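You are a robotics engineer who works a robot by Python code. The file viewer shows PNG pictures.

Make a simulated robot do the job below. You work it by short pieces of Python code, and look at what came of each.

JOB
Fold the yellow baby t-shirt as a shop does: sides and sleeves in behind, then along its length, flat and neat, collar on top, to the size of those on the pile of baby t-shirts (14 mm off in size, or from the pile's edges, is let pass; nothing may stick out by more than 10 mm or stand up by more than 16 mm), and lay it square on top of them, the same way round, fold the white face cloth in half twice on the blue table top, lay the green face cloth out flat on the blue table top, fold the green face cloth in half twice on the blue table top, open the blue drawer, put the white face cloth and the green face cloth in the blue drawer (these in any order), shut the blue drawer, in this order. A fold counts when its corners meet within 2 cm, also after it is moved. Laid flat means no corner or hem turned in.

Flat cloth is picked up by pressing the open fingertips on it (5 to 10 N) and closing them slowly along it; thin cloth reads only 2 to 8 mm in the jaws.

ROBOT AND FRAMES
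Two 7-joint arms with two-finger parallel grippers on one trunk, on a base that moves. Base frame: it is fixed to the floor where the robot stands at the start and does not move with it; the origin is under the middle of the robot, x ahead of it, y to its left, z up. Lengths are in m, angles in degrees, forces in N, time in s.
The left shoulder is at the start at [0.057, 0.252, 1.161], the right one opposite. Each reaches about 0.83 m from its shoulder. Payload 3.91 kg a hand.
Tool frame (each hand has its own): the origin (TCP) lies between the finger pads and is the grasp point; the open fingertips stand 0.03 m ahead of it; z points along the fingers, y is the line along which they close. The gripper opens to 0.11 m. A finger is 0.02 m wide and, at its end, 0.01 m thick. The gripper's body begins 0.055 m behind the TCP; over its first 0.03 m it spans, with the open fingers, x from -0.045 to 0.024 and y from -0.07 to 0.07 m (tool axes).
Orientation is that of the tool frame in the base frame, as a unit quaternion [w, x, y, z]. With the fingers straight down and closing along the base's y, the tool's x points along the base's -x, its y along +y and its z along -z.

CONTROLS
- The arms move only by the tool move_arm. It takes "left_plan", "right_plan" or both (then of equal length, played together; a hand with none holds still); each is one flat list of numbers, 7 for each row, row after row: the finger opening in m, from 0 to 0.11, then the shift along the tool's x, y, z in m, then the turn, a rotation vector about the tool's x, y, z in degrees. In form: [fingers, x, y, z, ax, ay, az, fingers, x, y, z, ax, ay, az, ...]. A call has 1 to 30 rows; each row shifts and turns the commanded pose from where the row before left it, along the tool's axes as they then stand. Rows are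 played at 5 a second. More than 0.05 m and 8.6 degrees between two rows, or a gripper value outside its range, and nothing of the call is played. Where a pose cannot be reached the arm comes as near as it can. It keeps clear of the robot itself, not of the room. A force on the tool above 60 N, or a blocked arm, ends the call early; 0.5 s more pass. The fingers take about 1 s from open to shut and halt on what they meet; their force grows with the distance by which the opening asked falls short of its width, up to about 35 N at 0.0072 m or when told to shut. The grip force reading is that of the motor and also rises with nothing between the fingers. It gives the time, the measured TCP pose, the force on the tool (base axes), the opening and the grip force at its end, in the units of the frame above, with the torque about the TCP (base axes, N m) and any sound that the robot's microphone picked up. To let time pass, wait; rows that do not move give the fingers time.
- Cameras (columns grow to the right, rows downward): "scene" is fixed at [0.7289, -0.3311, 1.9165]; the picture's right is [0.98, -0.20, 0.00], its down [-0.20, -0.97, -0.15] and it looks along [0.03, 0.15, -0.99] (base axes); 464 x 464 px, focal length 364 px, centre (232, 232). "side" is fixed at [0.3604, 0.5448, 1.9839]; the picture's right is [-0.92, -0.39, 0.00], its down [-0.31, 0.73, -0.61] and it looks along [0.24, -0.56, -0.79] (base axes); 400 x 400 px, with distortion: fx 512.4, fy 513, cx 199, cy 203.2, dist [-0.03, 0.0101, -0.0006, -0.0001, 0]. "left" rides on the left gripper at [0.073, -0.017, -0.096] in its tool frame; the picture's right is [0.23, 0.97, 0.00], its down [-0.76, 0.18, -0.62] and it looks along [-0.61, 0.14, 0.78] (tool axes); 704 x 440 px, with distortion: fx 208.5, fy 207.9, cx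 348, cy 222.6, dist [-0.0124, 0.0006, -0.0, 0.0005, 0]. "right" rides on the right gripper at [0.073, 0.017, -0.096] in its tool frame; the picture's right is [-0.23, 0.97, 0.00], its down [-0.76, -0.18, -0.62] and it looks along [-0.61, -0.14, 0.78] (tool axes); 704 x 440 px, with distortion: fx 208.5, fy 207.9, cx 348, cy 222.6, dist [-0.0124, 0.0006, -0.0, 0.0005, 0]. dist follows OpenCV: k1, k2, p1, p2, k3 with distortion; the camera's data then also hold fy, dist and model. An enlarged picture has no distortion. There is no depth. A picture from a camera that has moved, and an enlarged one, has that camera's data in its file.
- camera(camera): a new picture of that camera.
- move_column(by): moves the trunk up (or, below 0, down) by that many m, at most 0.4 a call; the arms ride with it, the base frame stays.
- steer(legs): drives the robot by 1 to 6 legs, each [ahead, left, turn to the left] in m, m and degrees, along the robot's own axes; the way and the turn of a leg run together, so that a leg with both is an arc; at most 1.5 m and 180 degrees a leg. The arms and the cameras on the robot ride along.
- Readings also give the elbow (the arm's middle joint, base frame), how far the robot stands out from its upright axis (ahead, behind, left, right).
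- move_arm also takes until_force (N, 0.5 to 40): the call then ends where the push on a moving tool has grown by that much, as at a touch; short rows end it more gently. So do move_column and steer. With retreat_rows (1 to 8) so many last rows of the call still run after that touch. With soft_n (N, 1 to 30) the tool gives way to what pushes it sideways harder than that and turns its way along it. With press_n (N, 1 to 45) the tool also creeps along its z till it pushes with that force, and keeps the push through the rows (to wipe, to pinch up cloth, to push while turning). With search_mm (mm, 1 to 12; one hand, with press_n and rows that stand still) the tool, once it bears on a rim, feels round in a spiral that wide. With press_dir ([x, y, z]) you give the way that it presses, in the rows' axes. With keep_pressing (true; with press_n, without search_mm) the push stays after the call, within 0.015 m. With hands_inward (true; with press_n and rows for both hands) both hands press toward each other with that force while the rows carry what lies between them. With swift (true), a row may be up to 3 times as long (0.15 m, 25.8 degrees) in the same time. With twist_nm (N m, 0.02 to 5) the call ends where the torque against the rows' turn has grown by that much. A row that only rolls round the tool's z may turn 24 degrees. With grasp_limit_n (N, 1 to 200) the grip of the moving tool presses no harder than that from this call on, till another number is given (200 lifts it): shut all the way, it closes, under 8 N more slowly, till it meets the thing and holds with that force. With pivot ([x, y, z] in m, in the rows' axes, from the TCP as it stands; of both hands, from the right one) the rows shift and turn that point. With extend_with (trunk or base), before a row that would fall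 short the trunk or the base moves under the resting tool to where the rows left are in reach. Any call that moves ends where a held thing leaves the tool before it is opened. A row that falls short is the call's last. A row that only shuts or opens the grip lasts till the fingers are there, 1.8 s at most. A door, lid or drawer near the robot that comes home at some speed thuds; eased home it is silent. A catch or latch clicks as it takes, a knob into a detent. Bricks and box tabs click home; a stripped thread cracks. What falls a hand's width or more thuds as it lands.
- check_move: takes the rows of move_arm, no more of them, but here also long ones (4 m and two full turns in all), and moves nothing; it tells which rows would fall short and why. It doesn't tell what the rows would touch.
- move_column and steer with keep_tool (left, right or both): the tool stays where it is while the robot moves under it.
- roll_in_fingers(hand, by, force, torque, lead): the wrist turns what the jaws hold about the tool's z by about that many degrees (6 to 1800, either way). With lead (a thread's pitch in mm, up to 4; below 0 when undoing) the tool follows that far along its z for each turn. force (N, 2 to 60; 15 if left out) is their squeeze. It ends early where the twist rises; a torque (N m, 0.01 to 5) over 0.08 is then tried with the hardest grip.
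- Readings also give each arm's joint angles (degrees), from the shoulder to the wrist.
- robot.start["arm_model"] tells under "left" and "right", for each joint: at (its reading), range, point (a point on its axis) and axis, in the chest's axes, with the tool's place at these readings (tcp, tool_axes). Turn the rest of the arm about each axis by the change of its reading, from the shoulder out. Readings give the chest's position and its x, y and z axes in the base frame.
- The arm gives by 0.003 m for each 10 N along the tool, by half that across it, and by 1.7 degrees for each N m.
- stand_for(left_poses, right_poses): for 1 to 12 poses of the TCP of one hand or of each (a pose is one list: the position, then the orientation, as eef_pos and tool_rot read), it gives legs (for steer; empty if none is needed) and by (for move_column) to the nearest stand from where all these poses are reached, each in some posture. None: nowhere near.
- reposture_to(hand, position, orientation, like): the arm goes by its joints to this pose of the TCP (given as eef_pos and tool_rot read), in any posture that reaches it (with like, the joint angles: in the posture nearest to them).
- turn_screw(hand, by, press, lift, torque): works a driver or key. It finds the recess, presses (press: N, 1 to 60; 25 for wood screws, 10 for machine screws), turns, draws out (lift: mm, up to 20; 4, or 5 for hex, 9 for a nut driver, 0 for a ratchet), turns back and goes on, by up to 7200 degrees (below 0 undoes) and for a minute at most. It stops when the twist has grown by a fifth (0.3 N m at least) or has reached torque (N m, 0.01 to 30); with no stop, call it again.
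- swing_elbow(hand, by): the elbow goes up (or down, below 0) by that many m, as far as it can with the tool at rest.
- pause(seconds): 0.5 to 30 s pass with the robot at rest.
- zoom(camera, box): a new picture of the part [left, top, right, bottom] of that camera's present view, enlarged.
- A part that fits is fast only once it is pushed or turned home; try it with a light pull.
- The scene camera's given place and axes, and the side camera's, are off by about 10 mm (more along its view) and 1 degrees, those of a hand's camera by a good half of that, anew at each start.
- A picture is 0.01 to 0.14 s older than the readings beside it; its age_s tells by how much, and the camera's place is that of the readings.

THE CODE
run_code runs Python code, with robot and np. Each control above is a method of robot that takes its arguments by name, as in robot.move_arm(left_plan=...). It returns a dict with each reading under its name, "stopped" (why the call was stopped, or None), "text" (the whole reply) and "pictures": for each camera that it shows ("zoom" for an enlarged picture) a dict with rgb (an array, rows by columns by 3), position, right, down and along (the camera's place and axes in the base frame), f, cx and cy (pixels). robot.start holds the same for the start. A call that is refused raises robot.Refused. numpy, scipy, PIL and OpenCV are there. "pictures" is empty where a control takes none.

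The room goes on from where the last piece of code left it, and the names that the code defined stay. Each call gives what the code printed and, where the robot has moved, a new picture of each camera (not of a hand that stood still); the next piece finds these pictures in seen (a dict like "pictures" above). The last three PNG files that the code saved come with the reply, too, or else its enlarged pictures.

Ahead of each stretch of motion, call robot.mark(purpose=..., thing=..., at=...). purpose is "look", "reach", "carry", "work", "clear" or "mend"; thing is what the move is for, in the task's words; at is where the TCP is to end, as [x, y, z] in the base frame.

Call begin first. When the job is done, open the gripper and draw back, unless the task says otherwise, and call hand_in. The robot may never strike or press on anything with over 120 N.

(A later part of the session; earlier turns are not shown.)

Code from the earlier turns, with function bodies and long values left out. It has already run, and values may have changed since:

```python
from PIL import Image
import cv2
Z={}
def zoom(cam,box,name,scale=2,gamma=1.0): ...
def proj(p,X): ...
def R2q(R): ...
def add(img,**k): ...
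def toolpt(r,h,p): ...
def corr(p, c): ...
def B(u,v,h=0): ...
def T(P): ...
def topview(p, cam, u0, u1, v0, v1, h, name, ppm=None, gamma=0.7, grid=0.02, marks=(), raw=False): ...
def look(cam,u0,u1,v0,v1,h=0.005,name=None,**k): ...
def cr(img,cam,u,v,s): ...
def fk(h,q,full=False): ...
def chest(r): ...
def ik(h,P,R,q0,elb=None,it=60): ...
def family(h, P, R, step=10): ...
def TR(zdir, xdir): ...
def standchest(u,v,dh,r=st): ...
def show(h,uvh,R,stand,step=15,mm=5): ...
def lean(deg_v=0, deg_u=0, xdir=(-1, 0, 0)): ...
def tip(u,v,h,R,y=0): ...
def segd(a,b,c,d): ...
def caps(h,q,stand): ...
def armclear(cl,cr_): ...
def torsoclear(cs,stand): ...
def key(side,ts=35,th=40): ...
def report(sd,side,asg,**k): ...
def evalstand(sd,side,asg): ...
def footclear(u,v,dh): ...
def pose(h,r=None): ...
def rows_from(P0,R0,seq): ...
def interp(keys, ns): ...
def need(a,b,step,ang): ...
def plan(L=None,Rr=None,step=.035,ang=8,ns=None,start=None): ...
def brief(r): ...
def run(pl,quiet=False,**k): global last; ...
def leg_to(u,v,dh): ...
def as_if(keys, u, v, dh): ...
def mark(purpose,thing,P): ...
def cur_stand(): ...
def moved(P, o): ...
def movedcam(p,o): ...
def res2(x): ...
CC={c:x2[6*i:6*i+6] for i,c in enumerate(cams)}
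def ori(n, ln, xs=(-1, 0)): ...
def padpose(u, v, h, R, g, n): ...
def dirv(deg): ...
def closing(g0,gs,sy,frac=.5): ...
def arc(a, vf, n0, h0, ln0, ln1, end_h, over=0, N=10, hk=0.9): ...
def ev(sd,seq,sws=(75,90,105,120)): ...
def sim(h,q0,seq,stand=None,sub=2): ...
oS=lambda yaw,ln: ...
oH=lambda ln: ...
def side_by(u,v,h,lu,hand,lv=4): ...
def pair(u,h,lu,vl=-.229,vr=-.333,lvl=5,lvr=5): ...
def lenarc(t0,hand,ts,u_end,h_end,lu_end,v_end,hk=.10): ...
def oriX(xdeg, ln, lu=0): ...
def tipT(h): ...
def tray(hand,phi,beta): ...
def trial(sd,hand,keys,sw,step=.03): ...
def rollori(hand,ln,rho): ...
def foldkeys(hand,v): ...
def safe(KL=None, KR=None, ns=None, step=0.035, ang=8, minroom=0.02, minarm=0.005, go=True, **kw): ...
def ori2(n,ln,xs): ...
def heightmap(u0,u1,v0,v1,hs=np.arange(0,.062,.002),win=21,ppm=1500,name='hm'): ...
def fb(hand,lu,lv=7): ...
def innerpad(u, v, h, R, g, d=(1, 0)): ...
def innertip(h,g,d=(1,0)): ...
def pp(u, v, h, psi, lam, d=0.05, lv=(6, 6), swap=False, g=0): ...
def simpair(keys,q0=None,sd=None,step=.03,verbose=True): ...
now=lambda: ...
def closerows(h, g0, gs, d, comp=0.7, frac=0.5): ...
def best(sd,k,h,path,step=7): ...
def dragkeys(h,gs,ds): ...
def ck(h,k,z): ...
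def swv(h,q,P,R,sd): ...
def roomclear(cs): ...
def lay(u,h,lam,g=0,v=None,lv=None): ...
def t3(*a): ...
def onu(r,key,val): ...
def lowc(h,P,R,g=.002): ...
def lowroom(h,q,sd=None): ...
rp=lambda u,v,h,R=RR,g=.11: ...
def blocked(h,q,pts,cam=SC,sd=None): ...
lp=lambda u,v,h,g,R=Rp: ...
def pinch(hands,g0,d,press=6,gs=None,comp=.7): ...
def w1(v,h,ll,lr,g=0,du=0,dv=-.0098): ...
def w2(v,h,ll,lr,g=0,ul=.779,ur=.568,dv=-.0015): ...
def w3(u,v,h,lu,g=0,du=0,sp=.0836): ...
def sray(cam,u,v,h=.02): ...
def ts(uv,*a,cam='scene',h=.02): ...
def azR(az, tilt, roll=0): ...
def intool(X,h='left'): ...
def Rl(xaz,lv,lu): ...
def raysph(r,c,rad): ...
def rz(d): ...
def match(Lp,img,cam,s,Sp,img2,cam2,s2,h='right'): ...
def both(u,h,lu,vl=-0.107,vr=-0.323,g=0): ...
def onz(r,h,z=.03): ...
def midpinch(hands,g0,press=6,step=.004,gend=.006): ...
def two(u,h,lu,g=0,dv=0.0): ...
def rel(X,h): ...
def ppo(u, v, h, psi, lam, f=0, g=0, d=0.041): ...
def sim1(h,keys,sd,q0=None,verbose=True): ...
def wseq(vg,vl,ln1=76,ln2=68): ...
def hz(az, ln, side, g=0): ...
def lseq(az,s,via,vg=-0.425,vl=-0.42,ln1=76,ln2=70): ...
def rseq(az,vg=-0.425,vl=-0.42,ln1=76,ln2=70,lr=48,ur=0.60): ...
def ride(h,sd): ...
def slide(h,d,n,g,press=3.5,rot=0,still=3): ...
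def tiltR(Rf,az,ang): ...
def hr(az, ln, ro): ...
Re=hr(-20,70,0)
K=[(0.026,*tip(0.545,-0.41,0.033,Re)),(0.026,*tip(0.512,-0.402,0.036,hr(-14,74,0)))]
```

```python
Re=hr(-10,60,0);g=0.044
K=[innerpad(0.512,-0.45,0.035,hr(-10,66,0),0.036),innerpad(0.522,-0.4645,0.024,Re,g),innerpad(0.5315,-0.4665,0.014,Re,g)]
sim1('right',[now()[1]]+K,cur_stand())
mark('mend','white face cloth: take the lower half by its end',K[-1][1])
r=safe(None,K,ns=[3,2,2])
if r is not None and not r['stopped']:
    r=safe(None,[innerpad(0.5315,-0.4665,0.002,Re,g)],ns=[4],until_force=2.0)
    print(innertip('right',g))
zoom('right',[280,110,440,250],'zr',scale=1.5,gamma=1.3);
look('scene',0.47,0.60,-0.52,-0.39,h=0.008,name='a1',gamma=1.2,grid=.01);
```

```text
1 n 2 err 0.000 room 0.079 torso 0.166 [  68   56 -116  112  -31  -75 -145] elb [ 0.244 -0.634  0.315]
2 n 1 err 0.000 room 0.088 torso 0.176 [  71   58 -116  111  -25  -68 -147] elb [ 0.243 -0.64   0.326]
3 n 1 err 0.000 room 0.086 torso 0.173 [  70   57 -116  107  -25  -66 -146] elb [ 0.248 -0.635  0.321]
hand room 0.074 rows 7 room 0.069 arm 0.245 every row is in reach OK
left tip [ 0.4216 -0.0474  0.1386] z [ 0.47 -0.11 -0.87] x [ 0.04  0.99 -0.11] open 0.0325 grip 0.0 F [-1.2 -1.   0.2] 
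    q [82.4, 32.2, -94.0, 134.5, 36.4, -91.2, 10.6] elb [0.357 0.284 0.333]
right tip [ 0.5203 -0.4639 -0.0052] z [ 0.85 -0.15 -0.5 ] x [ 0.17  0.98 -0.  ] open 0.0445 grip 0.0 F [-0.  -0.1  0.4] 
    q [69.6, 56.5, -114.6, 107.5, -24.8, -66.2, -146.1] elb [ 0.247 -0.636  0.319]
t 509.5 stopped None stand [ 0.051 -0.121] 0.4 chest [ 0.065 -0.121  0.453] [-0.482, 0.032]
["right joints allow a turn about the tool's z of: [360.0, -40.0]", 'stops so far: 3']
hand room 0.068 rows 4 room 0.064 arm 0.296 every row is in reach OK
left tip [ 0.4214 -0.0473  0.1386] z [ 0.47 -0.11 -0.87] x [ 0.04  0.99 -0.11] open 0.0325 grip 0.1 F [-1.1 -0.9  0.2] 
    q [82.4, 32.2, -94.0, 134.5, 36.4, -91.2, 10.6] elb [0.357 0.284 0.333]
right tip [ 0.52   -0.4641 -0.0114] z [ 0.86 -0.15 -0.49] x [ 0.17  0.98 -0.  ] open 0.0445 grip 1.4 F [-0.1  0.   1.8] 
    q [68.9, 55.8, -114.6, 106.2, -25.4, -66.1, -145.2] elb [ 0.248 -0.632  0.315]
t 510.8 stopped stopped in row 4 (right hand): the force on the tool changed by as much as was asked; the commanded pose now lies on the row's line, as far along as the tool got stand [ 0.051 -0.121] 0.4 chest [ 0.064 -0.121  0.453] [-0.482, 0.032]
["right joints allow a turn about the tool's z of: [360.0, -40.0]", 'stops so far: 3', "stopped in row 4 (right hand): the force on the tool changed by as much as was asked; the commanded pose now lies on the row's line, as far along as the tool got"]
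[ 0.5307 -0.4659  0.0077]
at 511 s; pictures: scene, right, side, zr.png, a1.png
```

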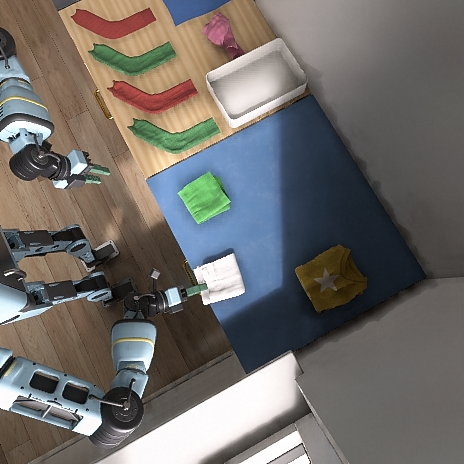

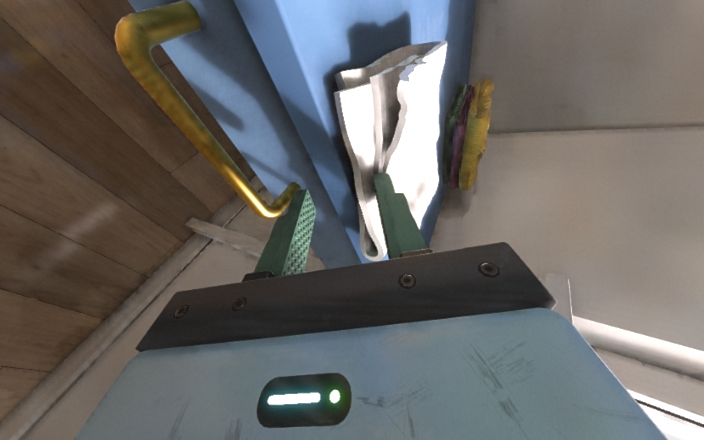

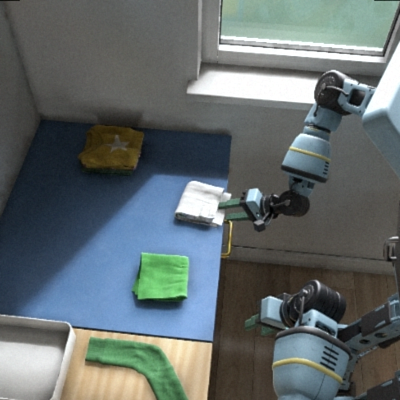

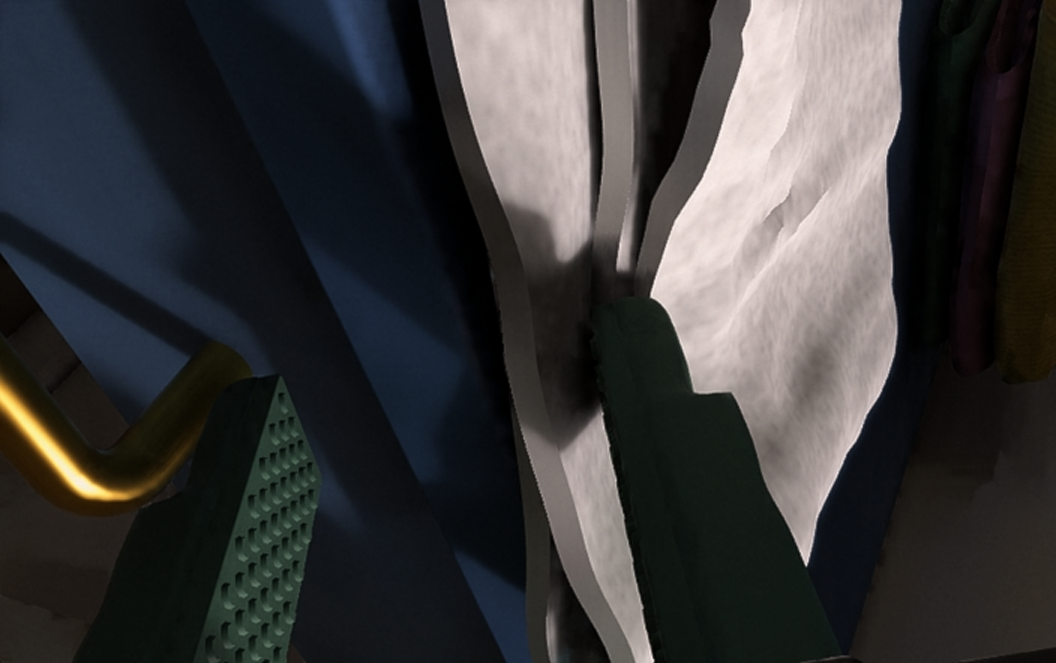

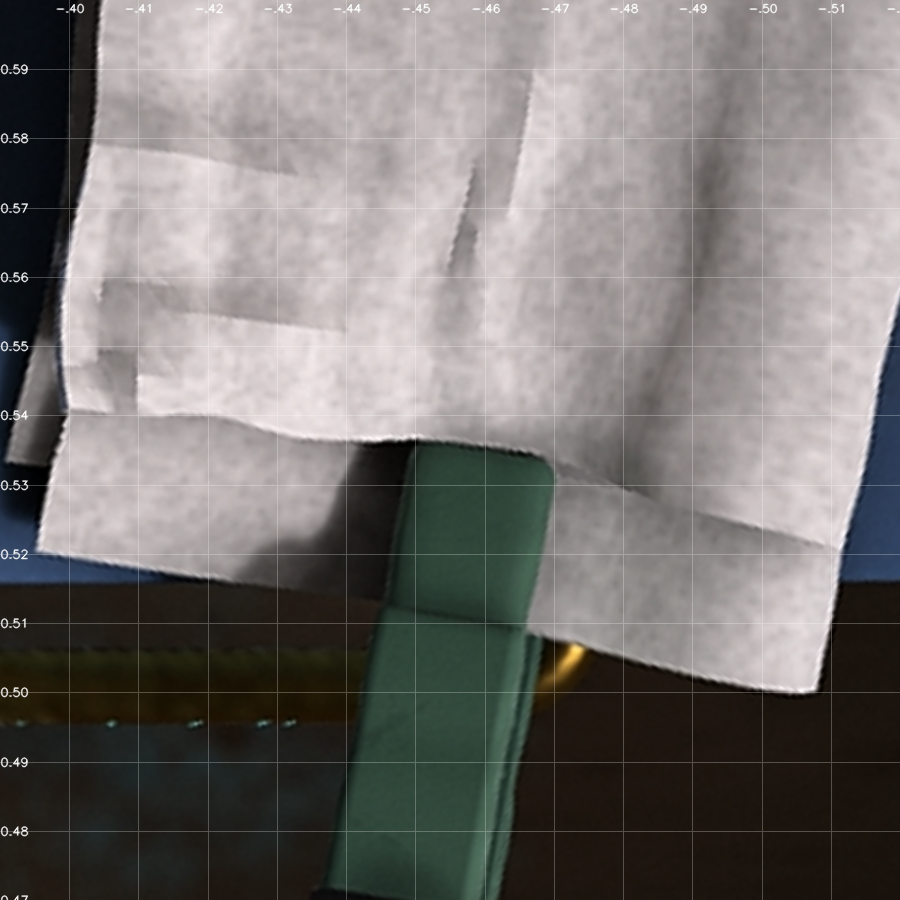

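```python
R2=hr(-10,68,0)
K=[innerpad(0.5175,-0.4635,0.0068,hr(-10,64,0),0.040),innerpad(0.5168,-0.4634,0.0072,R2,0.02),innerpad(0.5165,-0.4634,0.0085,R2,0.006)]
K.append((0.0,*K[-1][1:]))
mark('mend','white face cloth: take the lower half by its end',K[-1][1])
r=safe(None,K,ns=[4,3,3,2])
zoom('right',[280,110,440,250],'zr',scale=1.5,gamma=1.3);
look('scene',0.47,0.60,-0.52,-0.39,h=0.008,name='a1',gamma=1.2,grid=.01);
```

```text
hand room 0.075 rows 12 room 0.071 arm 0.294 every row is in reach OK
left tip [ 0.4215 -0.0474  0.139 ] z [ 0.47 -0.12 -0.87] x [ 0.04  0.99 -0.11] open 0.0325 grip 0.0 F [-1.3 -0.8  0.3] 
    q [82.4, 32.2, -94.0, 134.5, 36.4, -91.2, 10.6] elb [0.357 0.284 0.333]
right tip [ 0.5156 -0.4636  0.0062] z [ 0.91 -0.16 -0.38] x [0.17 0.98 0.  ] open 0.0048 grip 30.4 F [-1.3  0.4  2.5] 
    q [66.3, 56.1, -114.1, 107.0, -33.7, -71.9, -142.2] elb [ 0.24  -0.633  0.308]
t 513.5 stopped None stand [ 0.051 -0.121] 0.4 chest [ 0.064 -0.121  0.453] [-0.482, 0.032]
["right joints allow a turn about the tool's z of: [360.0, -40.0]", 'stops so far: 3']
at 514 s; pictures: scene, right, side, zr.png, a1.png
```

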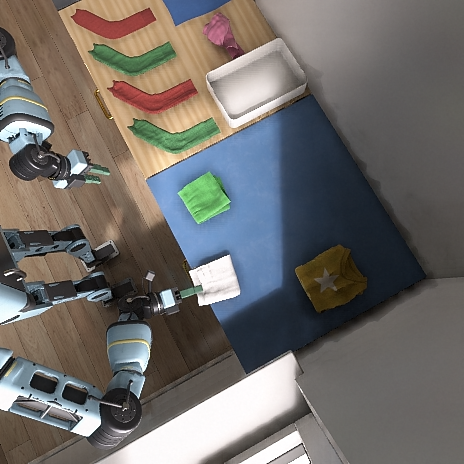

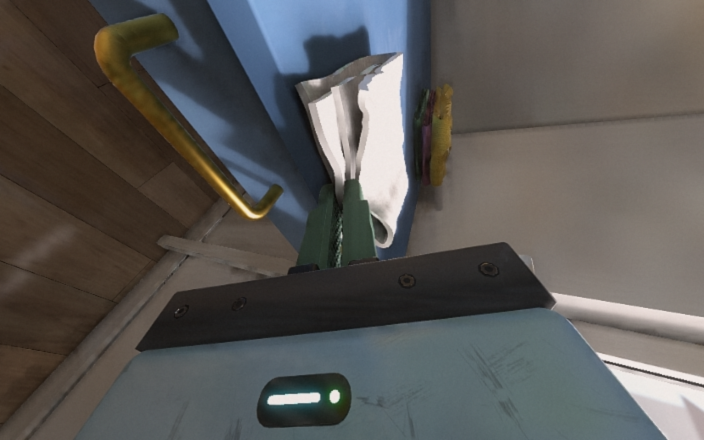

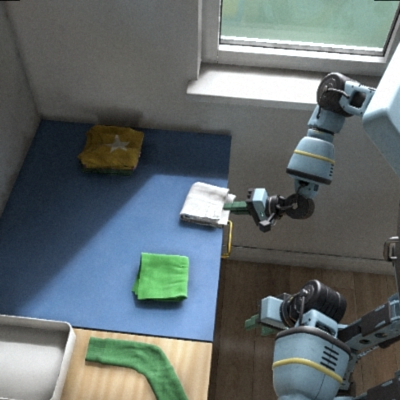

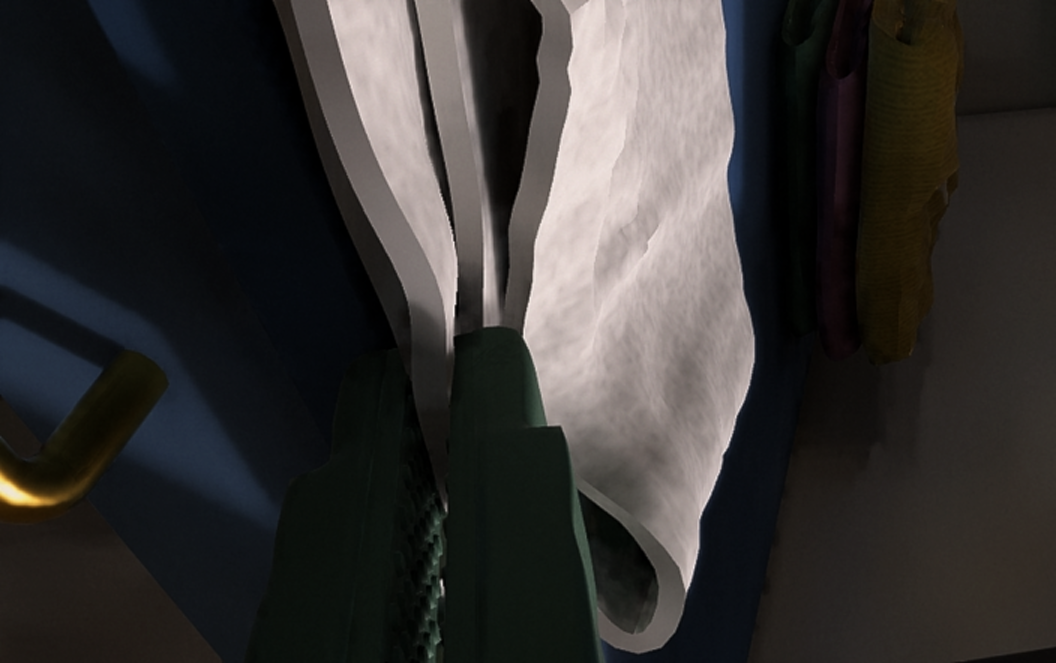

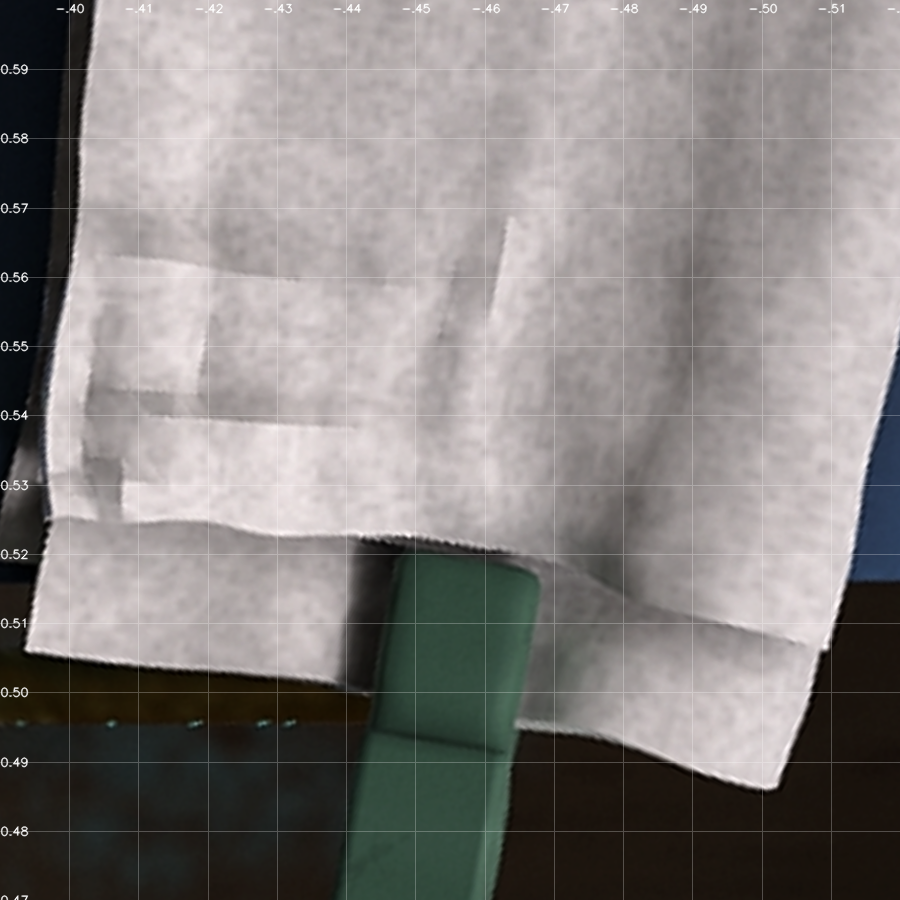

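```python
K1=[(0,*tip(0.518,-0.4636,0.035,hr(-8,66,0))),(0,*tip(0.54,-0.465,0.13,hr(-6,56,12))),(0,*tip(0.565,-0.467,0.24,hr(-4,48,40))),(0,*tip(0.575,-0.468,0.27,hr(-2,34,100))),(0,*tip(0.585,-0.468,0.265,hr(0,24,180)))]
K2=[(0,*tip(0.61,-0.468,0.20,hz(0,26,-1))),(0,*tip(0.655,-0.468,0.125,hz(0,35,-1))),(0,*tip(0.61,-0.468,0.085,hz(0,55,-1))),(0,*tip(0.56,-0.468,0.028,hz(0,72,-1))),(0.03,*tip(0.50,-0.468,0.035,hz(0,72,-1)))]
sim1('right',[now()[1]]+K1+K2,cur_stand())
mark('mend','white face cloth: refold its second fold',K1[-1][1])
r=safe(None,K1,ns=[2,4,5,8,11])
zoom('side',[150,90,270,210],'zd',scale=1.3,gamma=1.0);
zoom('right',[240,90,440,280],'zr',scale=1.3,gamma=1.0);
```

```text
1 n 1 err 0.000 room 0.089 torso 0.180 [  70   60 -114  113  -31  -69 -146] elb [ 0.233 -0.648  0.331]
2 n 4 err 0.000 room 0.102 torso 0.185 [  85   71 -108  126   -2  -60 -157] elb [ 0.211 -0.677  0.394]
3 n 4 err 0.000 room 0.115 torso 0.196 [ 100   75  -97  128   36  -61 -156] elb [ 0.202 -0.685  0.435]
4 n 8 err 0.000 room 0.116 torso 0.193 [ 103   70  -87  119   63  -71 -115] elb [ 0.227 -0.675  0.445]
5 n 10 err 0.000 room 0.127 torso 0.186 [100  64 -80 109  73 -78 -45] elb [ 0.255 -0.66   0.438]
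6 n 3 err 0.000 room 0.141 torso 0.182 [ 93  62 -84 104  65 -69 -44] elb [ 0.266 -0.651  0.414]
7 n 3 err 0.000 room 0.137 torso 0.174 [ 84  57 -87  95  50 -52 -39] elb [ 0.279 -0.635  0.378]
8 n 3 err 0.000 room 0.092 torso 0.177 [ 65  64 -83 107   2 -43  -4] elb [ 0.222 -0.657  0.338]
9 n 3 err 0.000 room 0.047 torso 0.179 [ 42  60 -77 102 -48 -48  29] elb [ 0.179 -0.646  0.28 ]
10 n 3 err 0.000 room 0.047 torso 0.181 [ 36  66 -78 111 -52 -55  30] elb [ 0.151 -0.663  0.297]
hand room 0.088 rows 30 room 0.082 arm 0.293 every row is in reach OK
left tip [ 0.4216 -0.0474  0.1387] z [ 0.47 -0.11 -0.87] x [ 0.04  0.99 -0.11] open 0.0325 grip 0.1 F [-1.1 -0.5  0.1] 
    q [82.4, 32.2, -94.0, 134.5, 36.4, -91.2, 10.6] elb [0.357 0.284 0.333]
right tip [ 0.5851 -0.4686  0.2644] z [ 0.41  0.   -0.91] x [ 0. -1. -0.] open 0.0048 grip 30.2 F [0.  0.1 0.2] 
    q [99.4, 64.7, -80.3, 108.8, 72.5, -77.7, -44.8] elb [ 0.254 -0.661  0.437]
t 519.9 stopped None stand [ 0.051 -0.121] 0.4 chest [ 0.065 -0.121  0.453] [-0.482, 0.032]
["right joints allow a turn about the tool's z of: [220.0, -130.0]", 'stops so far: 3']
at 520 s; pictures: scene, right, side, zd.png, zr.png
```

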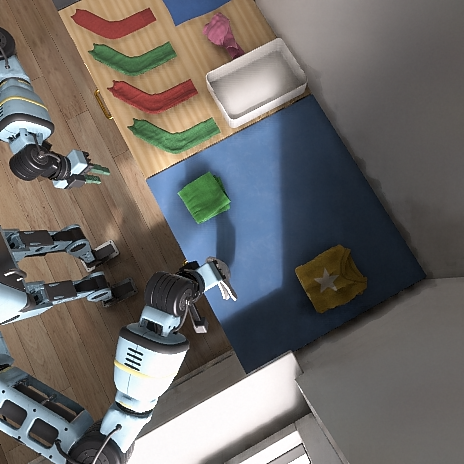

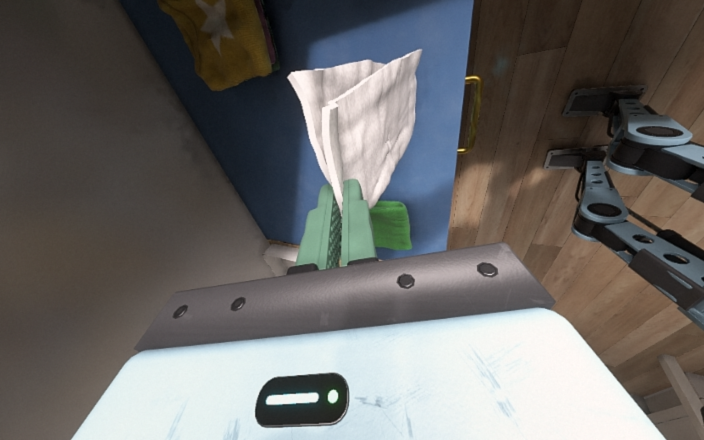

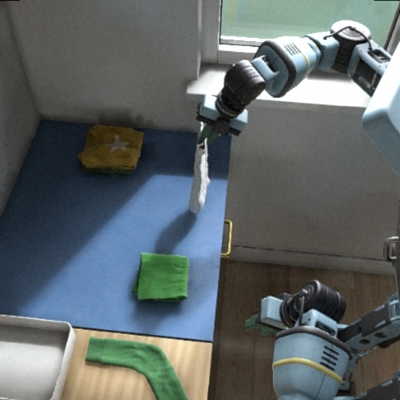

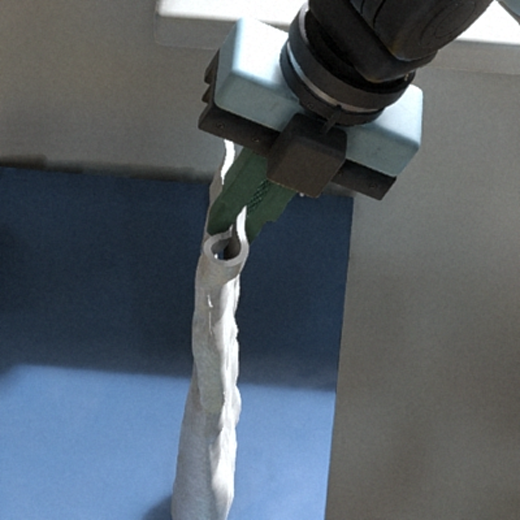

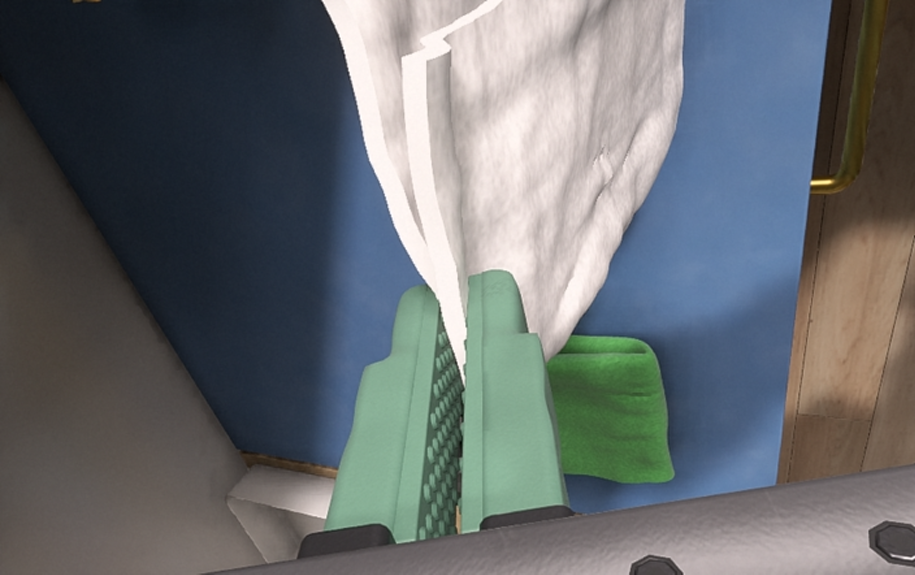

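```python
import inspect
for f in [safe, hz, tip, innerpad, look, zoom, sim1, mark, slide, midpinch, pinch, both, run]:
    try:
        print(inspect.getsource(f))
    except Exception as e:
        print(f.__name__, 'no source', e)
print(tipT('right'), tipT('left'))
try:
    print(len(K2), [(k[0], np.round(T(k[1]),3)) for k in K2])
except Exception as e: print(e)
```

```text
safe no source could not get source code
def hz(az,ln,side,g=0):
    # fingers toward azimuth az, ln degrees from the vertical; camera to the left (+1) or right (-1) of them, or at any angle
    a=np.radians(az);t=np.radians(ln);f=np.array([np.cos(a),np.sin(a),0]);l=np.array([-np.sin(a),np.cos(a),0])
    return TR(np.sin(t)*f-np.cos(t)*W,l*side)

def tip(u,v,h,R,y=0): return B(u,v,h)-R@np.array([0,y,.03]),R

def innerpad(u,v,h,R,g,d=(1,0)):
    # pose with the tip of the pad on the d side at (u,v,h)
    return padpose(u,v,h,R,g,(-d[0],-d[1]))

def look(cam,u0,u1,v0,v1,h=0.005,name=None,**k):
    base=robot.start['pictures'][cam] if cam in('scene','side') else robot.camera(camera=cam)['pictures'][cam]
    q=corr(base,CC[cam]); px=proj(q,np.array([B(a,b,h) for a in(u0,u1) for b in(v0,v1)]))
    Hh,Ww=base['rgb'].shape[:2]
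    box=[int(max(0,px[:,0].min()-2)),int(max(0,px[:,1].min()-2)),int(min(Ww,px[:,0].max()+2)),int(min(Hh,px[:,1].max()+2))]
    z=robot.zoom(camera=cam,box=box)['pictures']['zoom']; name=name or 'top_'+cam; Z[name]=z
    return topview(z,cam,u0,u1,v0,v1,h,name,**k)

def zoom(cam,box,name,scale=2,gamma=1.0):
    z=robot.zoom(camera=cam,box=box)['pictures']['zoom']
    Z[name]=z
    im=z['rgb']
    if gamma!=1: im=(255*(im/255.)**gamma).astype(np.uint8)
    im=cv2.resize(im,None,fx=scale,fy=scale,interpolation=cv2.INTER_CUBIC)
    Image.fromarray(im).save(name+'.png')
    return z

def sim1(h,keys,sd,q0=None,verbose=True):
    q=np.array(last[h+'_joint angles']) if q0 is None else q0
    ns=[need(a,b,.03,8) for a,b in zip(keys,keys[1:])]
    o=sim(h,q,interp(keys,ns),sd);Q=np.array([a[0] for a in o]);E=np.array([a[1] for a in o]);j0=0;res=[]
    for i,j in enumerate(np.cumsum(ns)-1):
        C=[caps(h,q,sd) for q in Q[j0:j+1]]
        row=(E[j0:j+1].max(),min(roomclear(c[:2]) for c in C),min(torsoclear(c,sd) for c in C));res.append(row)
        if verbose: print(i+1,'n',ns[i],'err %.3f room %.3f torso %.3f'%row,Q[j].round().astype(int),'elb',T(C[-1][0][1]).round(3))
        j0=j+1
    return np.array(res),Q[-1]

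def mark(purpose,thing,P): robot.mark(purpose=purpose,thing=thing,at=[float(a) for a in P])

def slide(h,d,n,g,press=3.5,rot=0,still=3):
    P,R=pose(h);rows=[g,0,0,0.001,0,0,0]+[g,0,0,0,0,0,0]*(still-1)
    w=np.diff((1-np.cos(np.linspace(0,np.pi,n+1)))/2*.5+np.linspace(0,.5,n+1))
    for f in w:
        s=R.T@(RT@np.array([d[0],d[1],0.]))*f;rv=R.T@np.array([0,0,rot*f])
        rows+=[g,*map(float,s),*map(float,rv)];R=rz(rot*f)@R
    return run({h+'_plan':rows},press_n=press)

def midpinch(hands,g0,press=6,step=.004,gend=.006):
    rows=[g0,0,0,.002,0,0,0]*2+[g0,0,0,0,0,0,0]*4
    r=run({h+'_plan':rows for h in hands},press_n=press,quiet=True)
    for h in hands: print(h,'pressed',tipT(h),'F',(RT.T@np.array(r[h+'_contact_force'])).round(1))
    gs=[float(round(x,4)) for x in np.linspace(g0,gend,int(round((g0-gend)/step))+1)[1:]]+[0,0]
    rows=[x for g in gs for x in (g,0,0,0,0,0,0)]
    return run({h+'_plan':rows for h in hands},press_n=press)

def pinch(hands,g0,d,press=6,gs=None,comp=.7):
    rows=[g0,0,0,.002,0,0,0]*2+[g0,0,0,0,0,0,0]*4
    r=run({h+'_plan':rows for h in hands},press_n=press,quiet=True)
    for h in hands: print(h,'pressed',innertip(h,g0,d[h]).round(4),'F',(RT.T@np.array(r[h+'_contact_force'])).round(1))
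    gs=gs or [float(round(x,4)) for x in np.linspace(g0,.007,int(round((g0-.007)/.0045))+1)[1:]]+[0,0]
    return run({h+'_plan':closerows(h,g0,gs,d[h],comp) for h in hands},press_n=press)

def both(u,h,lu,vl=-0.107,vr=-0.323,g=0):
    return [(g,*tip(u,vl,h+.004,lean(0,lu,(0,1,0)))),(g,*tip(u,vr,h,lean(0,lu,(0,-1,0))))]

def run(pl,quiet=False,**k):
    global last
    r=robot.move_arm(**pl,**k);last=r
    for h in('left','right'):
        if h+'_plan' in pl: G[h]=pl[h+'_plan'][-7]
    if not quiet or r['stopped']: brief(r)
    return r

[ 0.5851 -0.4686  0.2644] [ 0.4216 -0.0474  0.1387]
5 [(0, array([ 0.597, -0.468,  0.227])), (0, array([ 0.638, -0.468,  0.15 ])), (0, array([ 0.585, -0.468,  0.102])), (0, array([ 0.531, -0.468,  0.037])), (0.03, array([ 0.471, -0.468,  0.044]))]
at 520 s; pictures: none, as the robot has not moved
```

```python
r=robot.camera(camera='side'); Image.fromarray(cv2.resize(r['pictures']['side']['rgb'],None,fx=2,fy=2,interpolation=cv2.INTER_CUBIC)).save('a.png')
r=robot.camera(camera='right'); Image.fromarray(cv2.resize(r['pictures']['right']['rgb'],None,fx=1.5,fy=1.5,interpolation=cv2.INTER_CUBIC)).save('b.png')
r=robot.camera(camera='left'); Image.fromarray(cv2.resize(r['pictures']['left']['rgb'],None,fx=1.5,fy=1.5,interpolation=cv2.INTER_CUBIC)).save('c.png')
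```

```text
at 522 s; pictures: a.png, b.png, c.png
```

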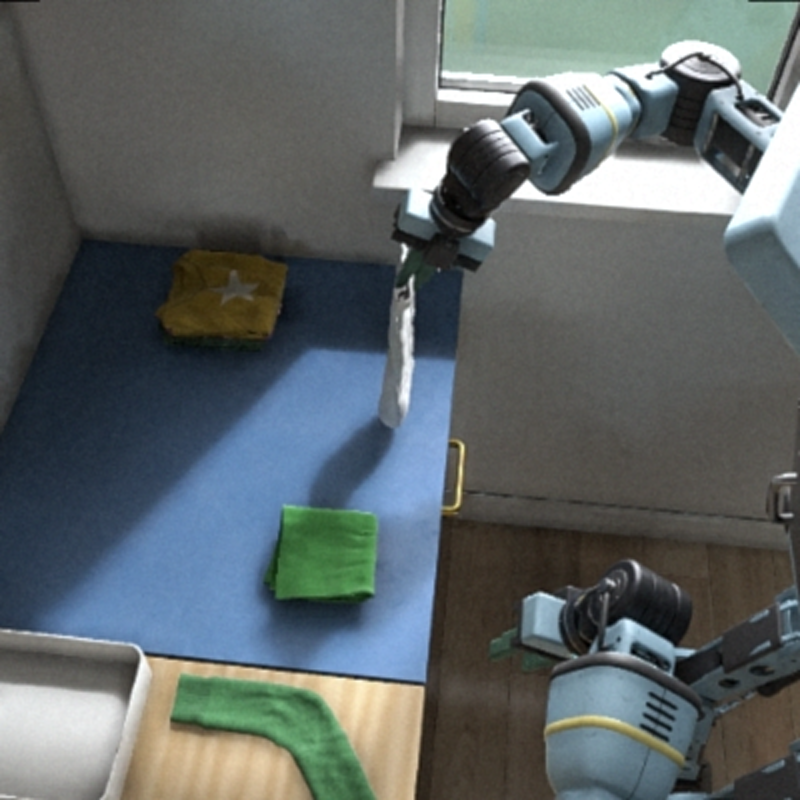

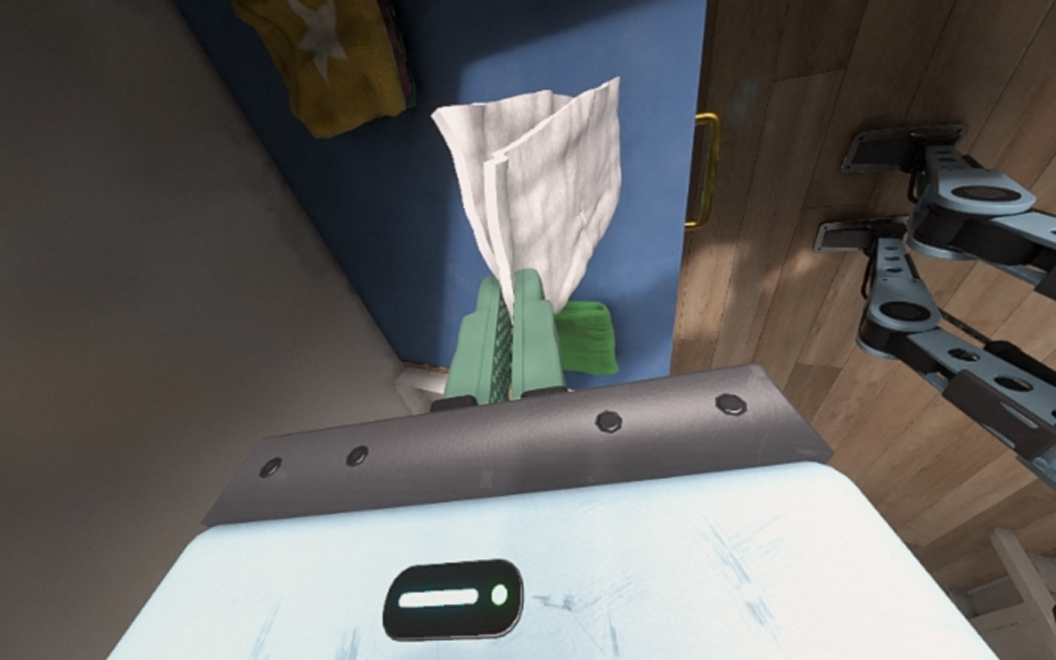

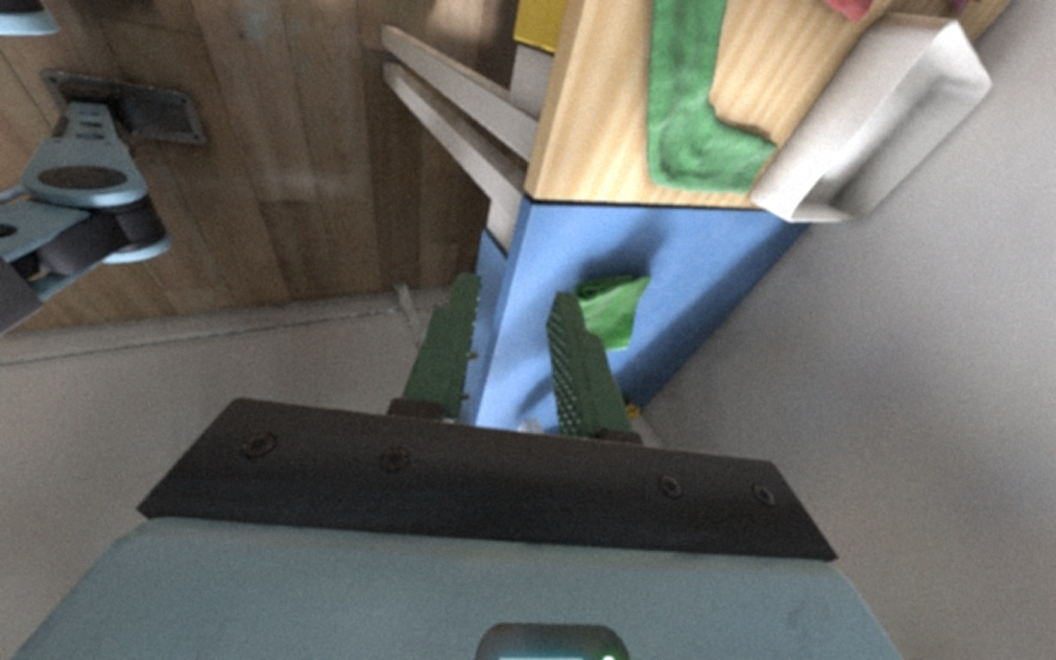

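```python
zoom('side',[165,120,235,230],'a',scale=2,gamma=1.3);
zoom('right',[270,30,440,230],'b',scale=1.5,gamma=1.5);
p=robot.start['pictures']['scene']; q=corr(p,CC['scene']); print(proj(q,np.array([B(0.585,-0.469,0.264),B(0.585,-0.469,0.04)])))
zoom('scene',[130,220,250,340],'c',scale=1.5,gamma=1.0);
```

```text
[[219.5447 277.132 ]
 [222.5645 280.3114]]
at 522 s; pictures: a.png, b.png, c.png
```

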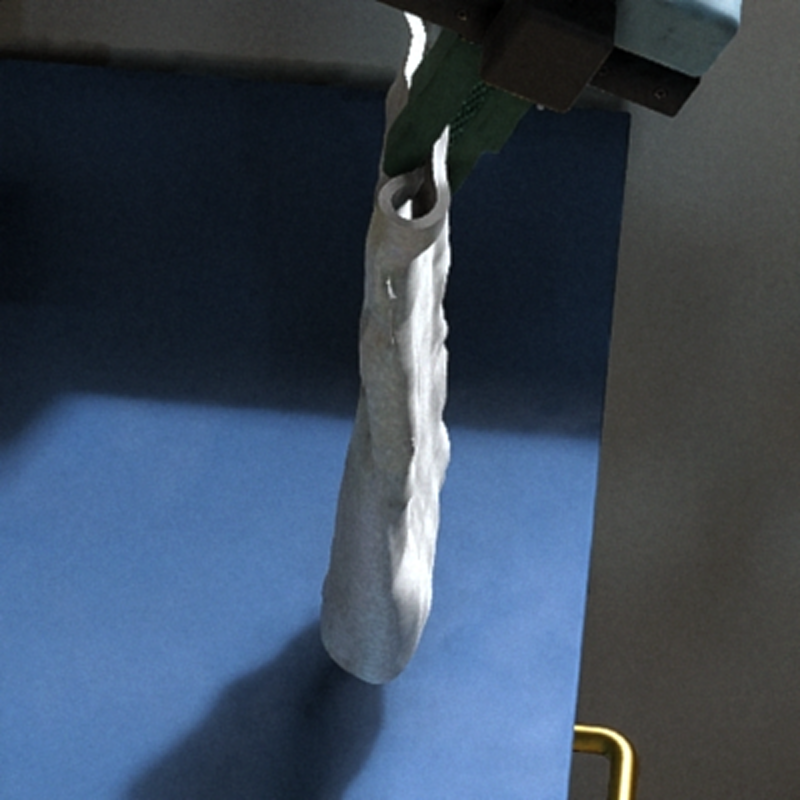

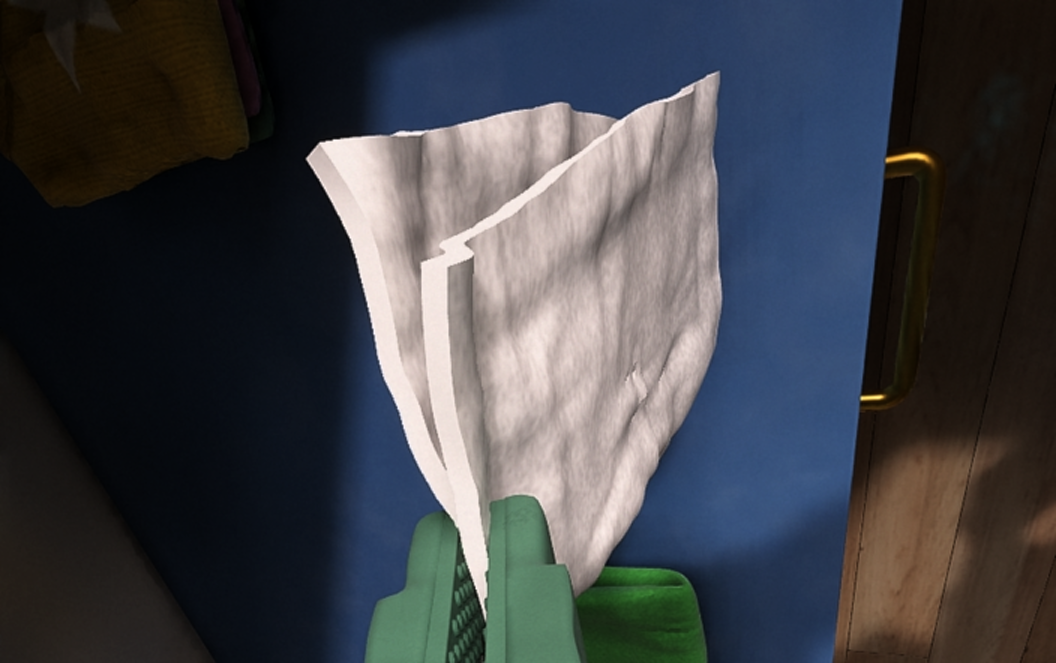

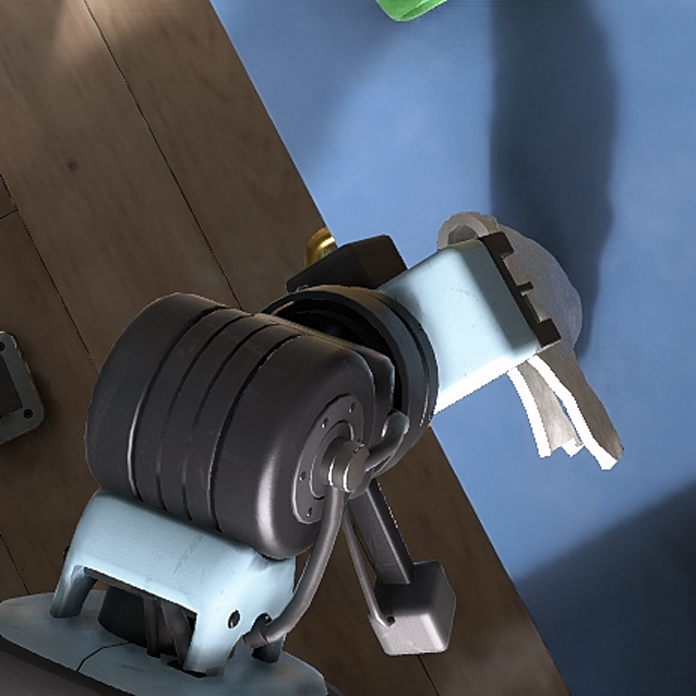

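```python
mark('work','white face cloth: second fold',B(0.655,-0.468,0.125))
KR=[(0,*tip(0.612,-0.468,0.205,hz(0,26,-1))),(0,*tip(0.66,-0.468,0.128,hz(0,35,-1)))]
r=safe(None,KR,ns=[5,9])
zoom('side',[155,130,245,240],'a',scale=2,gamma=1.3);
zoom('right',[250,20,520,260],'b',scale=1.5,gamma=1.3);
look('scene',0.50,0.76,-0.60,-0.34,h=0.005,name='c');
```

```text
hand room 0.151 rows 14 room 0.138 arm 0.327 every row is in reach OK
left tip [ 0.4216 -0.0474  0.1387] z [ 0.47 -0.11 -0.87] x [ 0.04  0.99 -0.11] open 0.0325 grip 0.0 F [-1.1 -0.5  0.1] 
    q [82.3, 32.2, -94.1, 134.4, 36.3, -91.1, 10.6] elb [0.356 0.284 0.333]
right tip [ 0.6595 -0.4678  0.1274] z [ 0.57 -0.01 -0.82] x [-0.   -1.    0.01] open 0.0048 grip 29.8 F [0.1 0.1 0. ] 
    q [84.3, 56.1, -85.8, 94.1, 50.7, -53.2, -39.4] elb [ 0.282 -0.632  0.377]
t 525.5 stopped None stand [ 0.051 -0.121] 0.4 chest [ 0.064 -0.121  0.454] [-0.482, 0.032]
["right joints allow a turn about the tool's z of: [290.0, -160.0]", 'stops so far: 3']
at 526 s; pictures: scene, right, side, a.png, b.png, c.png
```

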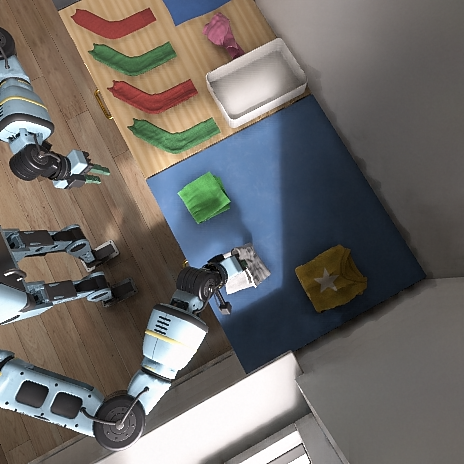

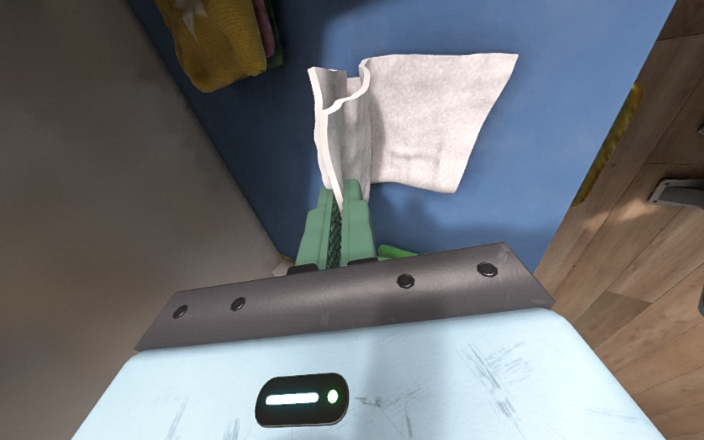

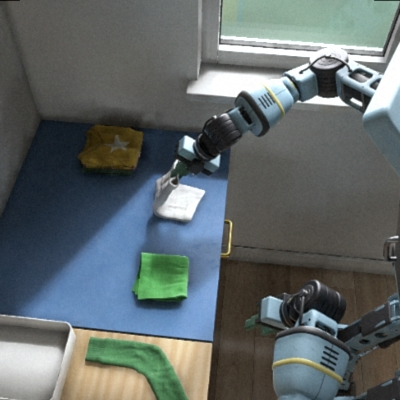

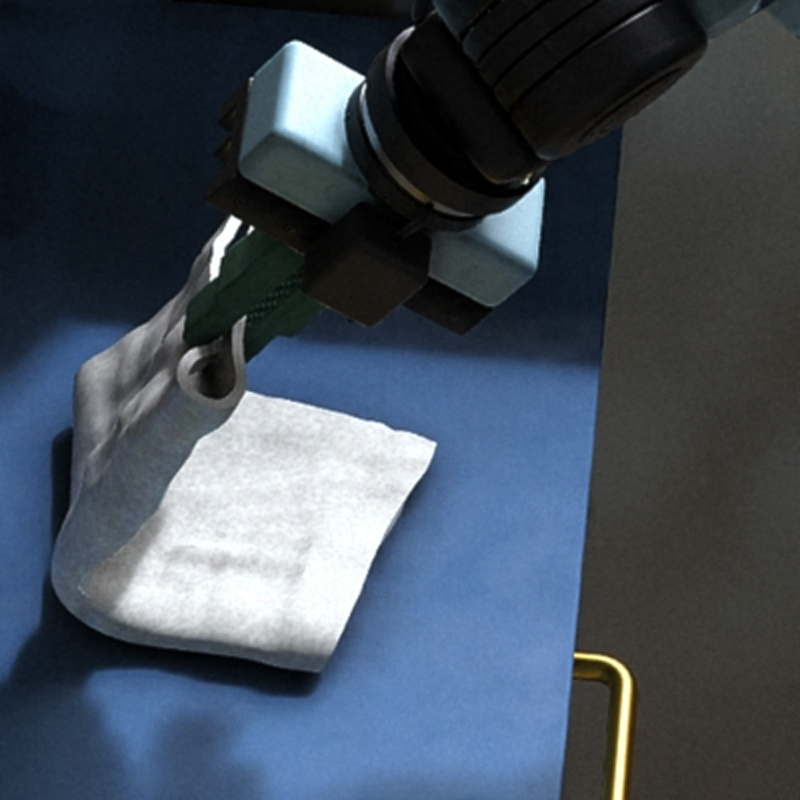

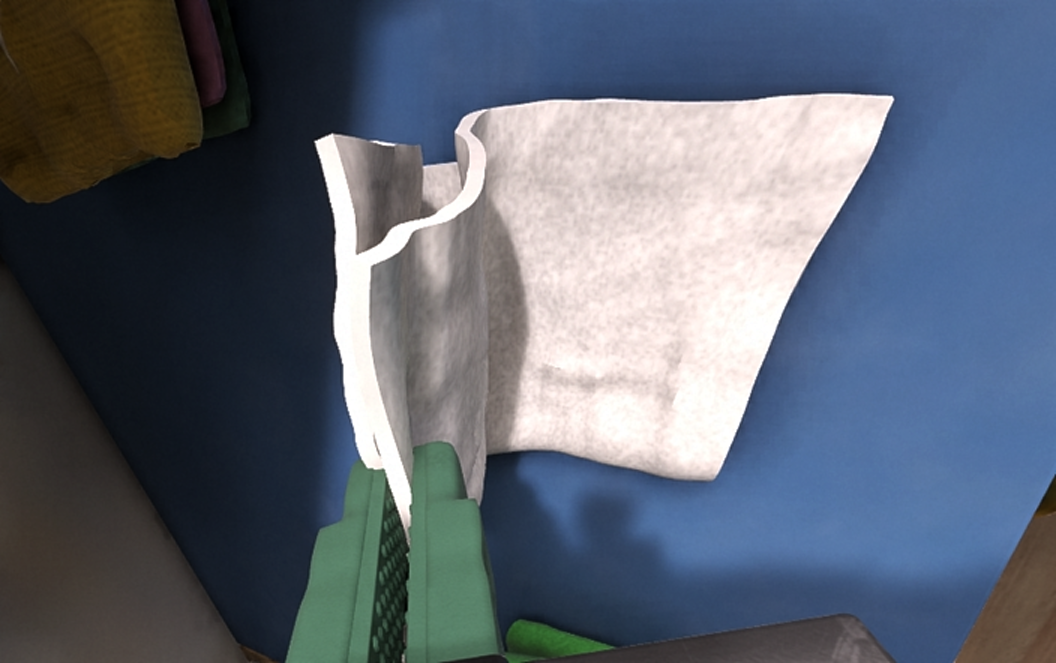

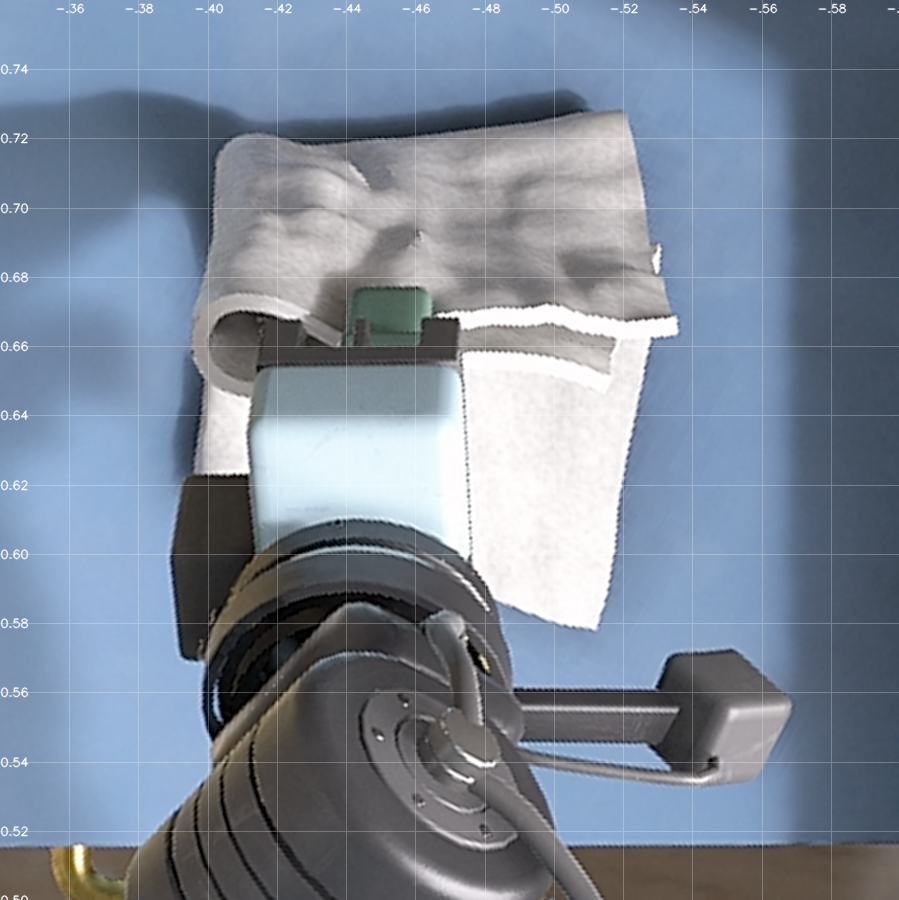

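```python
zoom('side',[178,180,214,226],'a',scale=2,gamma=0.9);
zoom('right',[440,30,540,130],'b',scale=1.5,gamma=1.0);
look('right',0.55,0.75,-0.57,-0.37,h=0.007,name='c');
print(T(np.array(Z['a']['position'])),T(np.array(Z['b']['position'])))
```

```text
[0.5025 0.4174 1.2031] [ 0.5738 -0.5387  0.2213]
at 526 s; pictures: a.png, b.png, c.png
```

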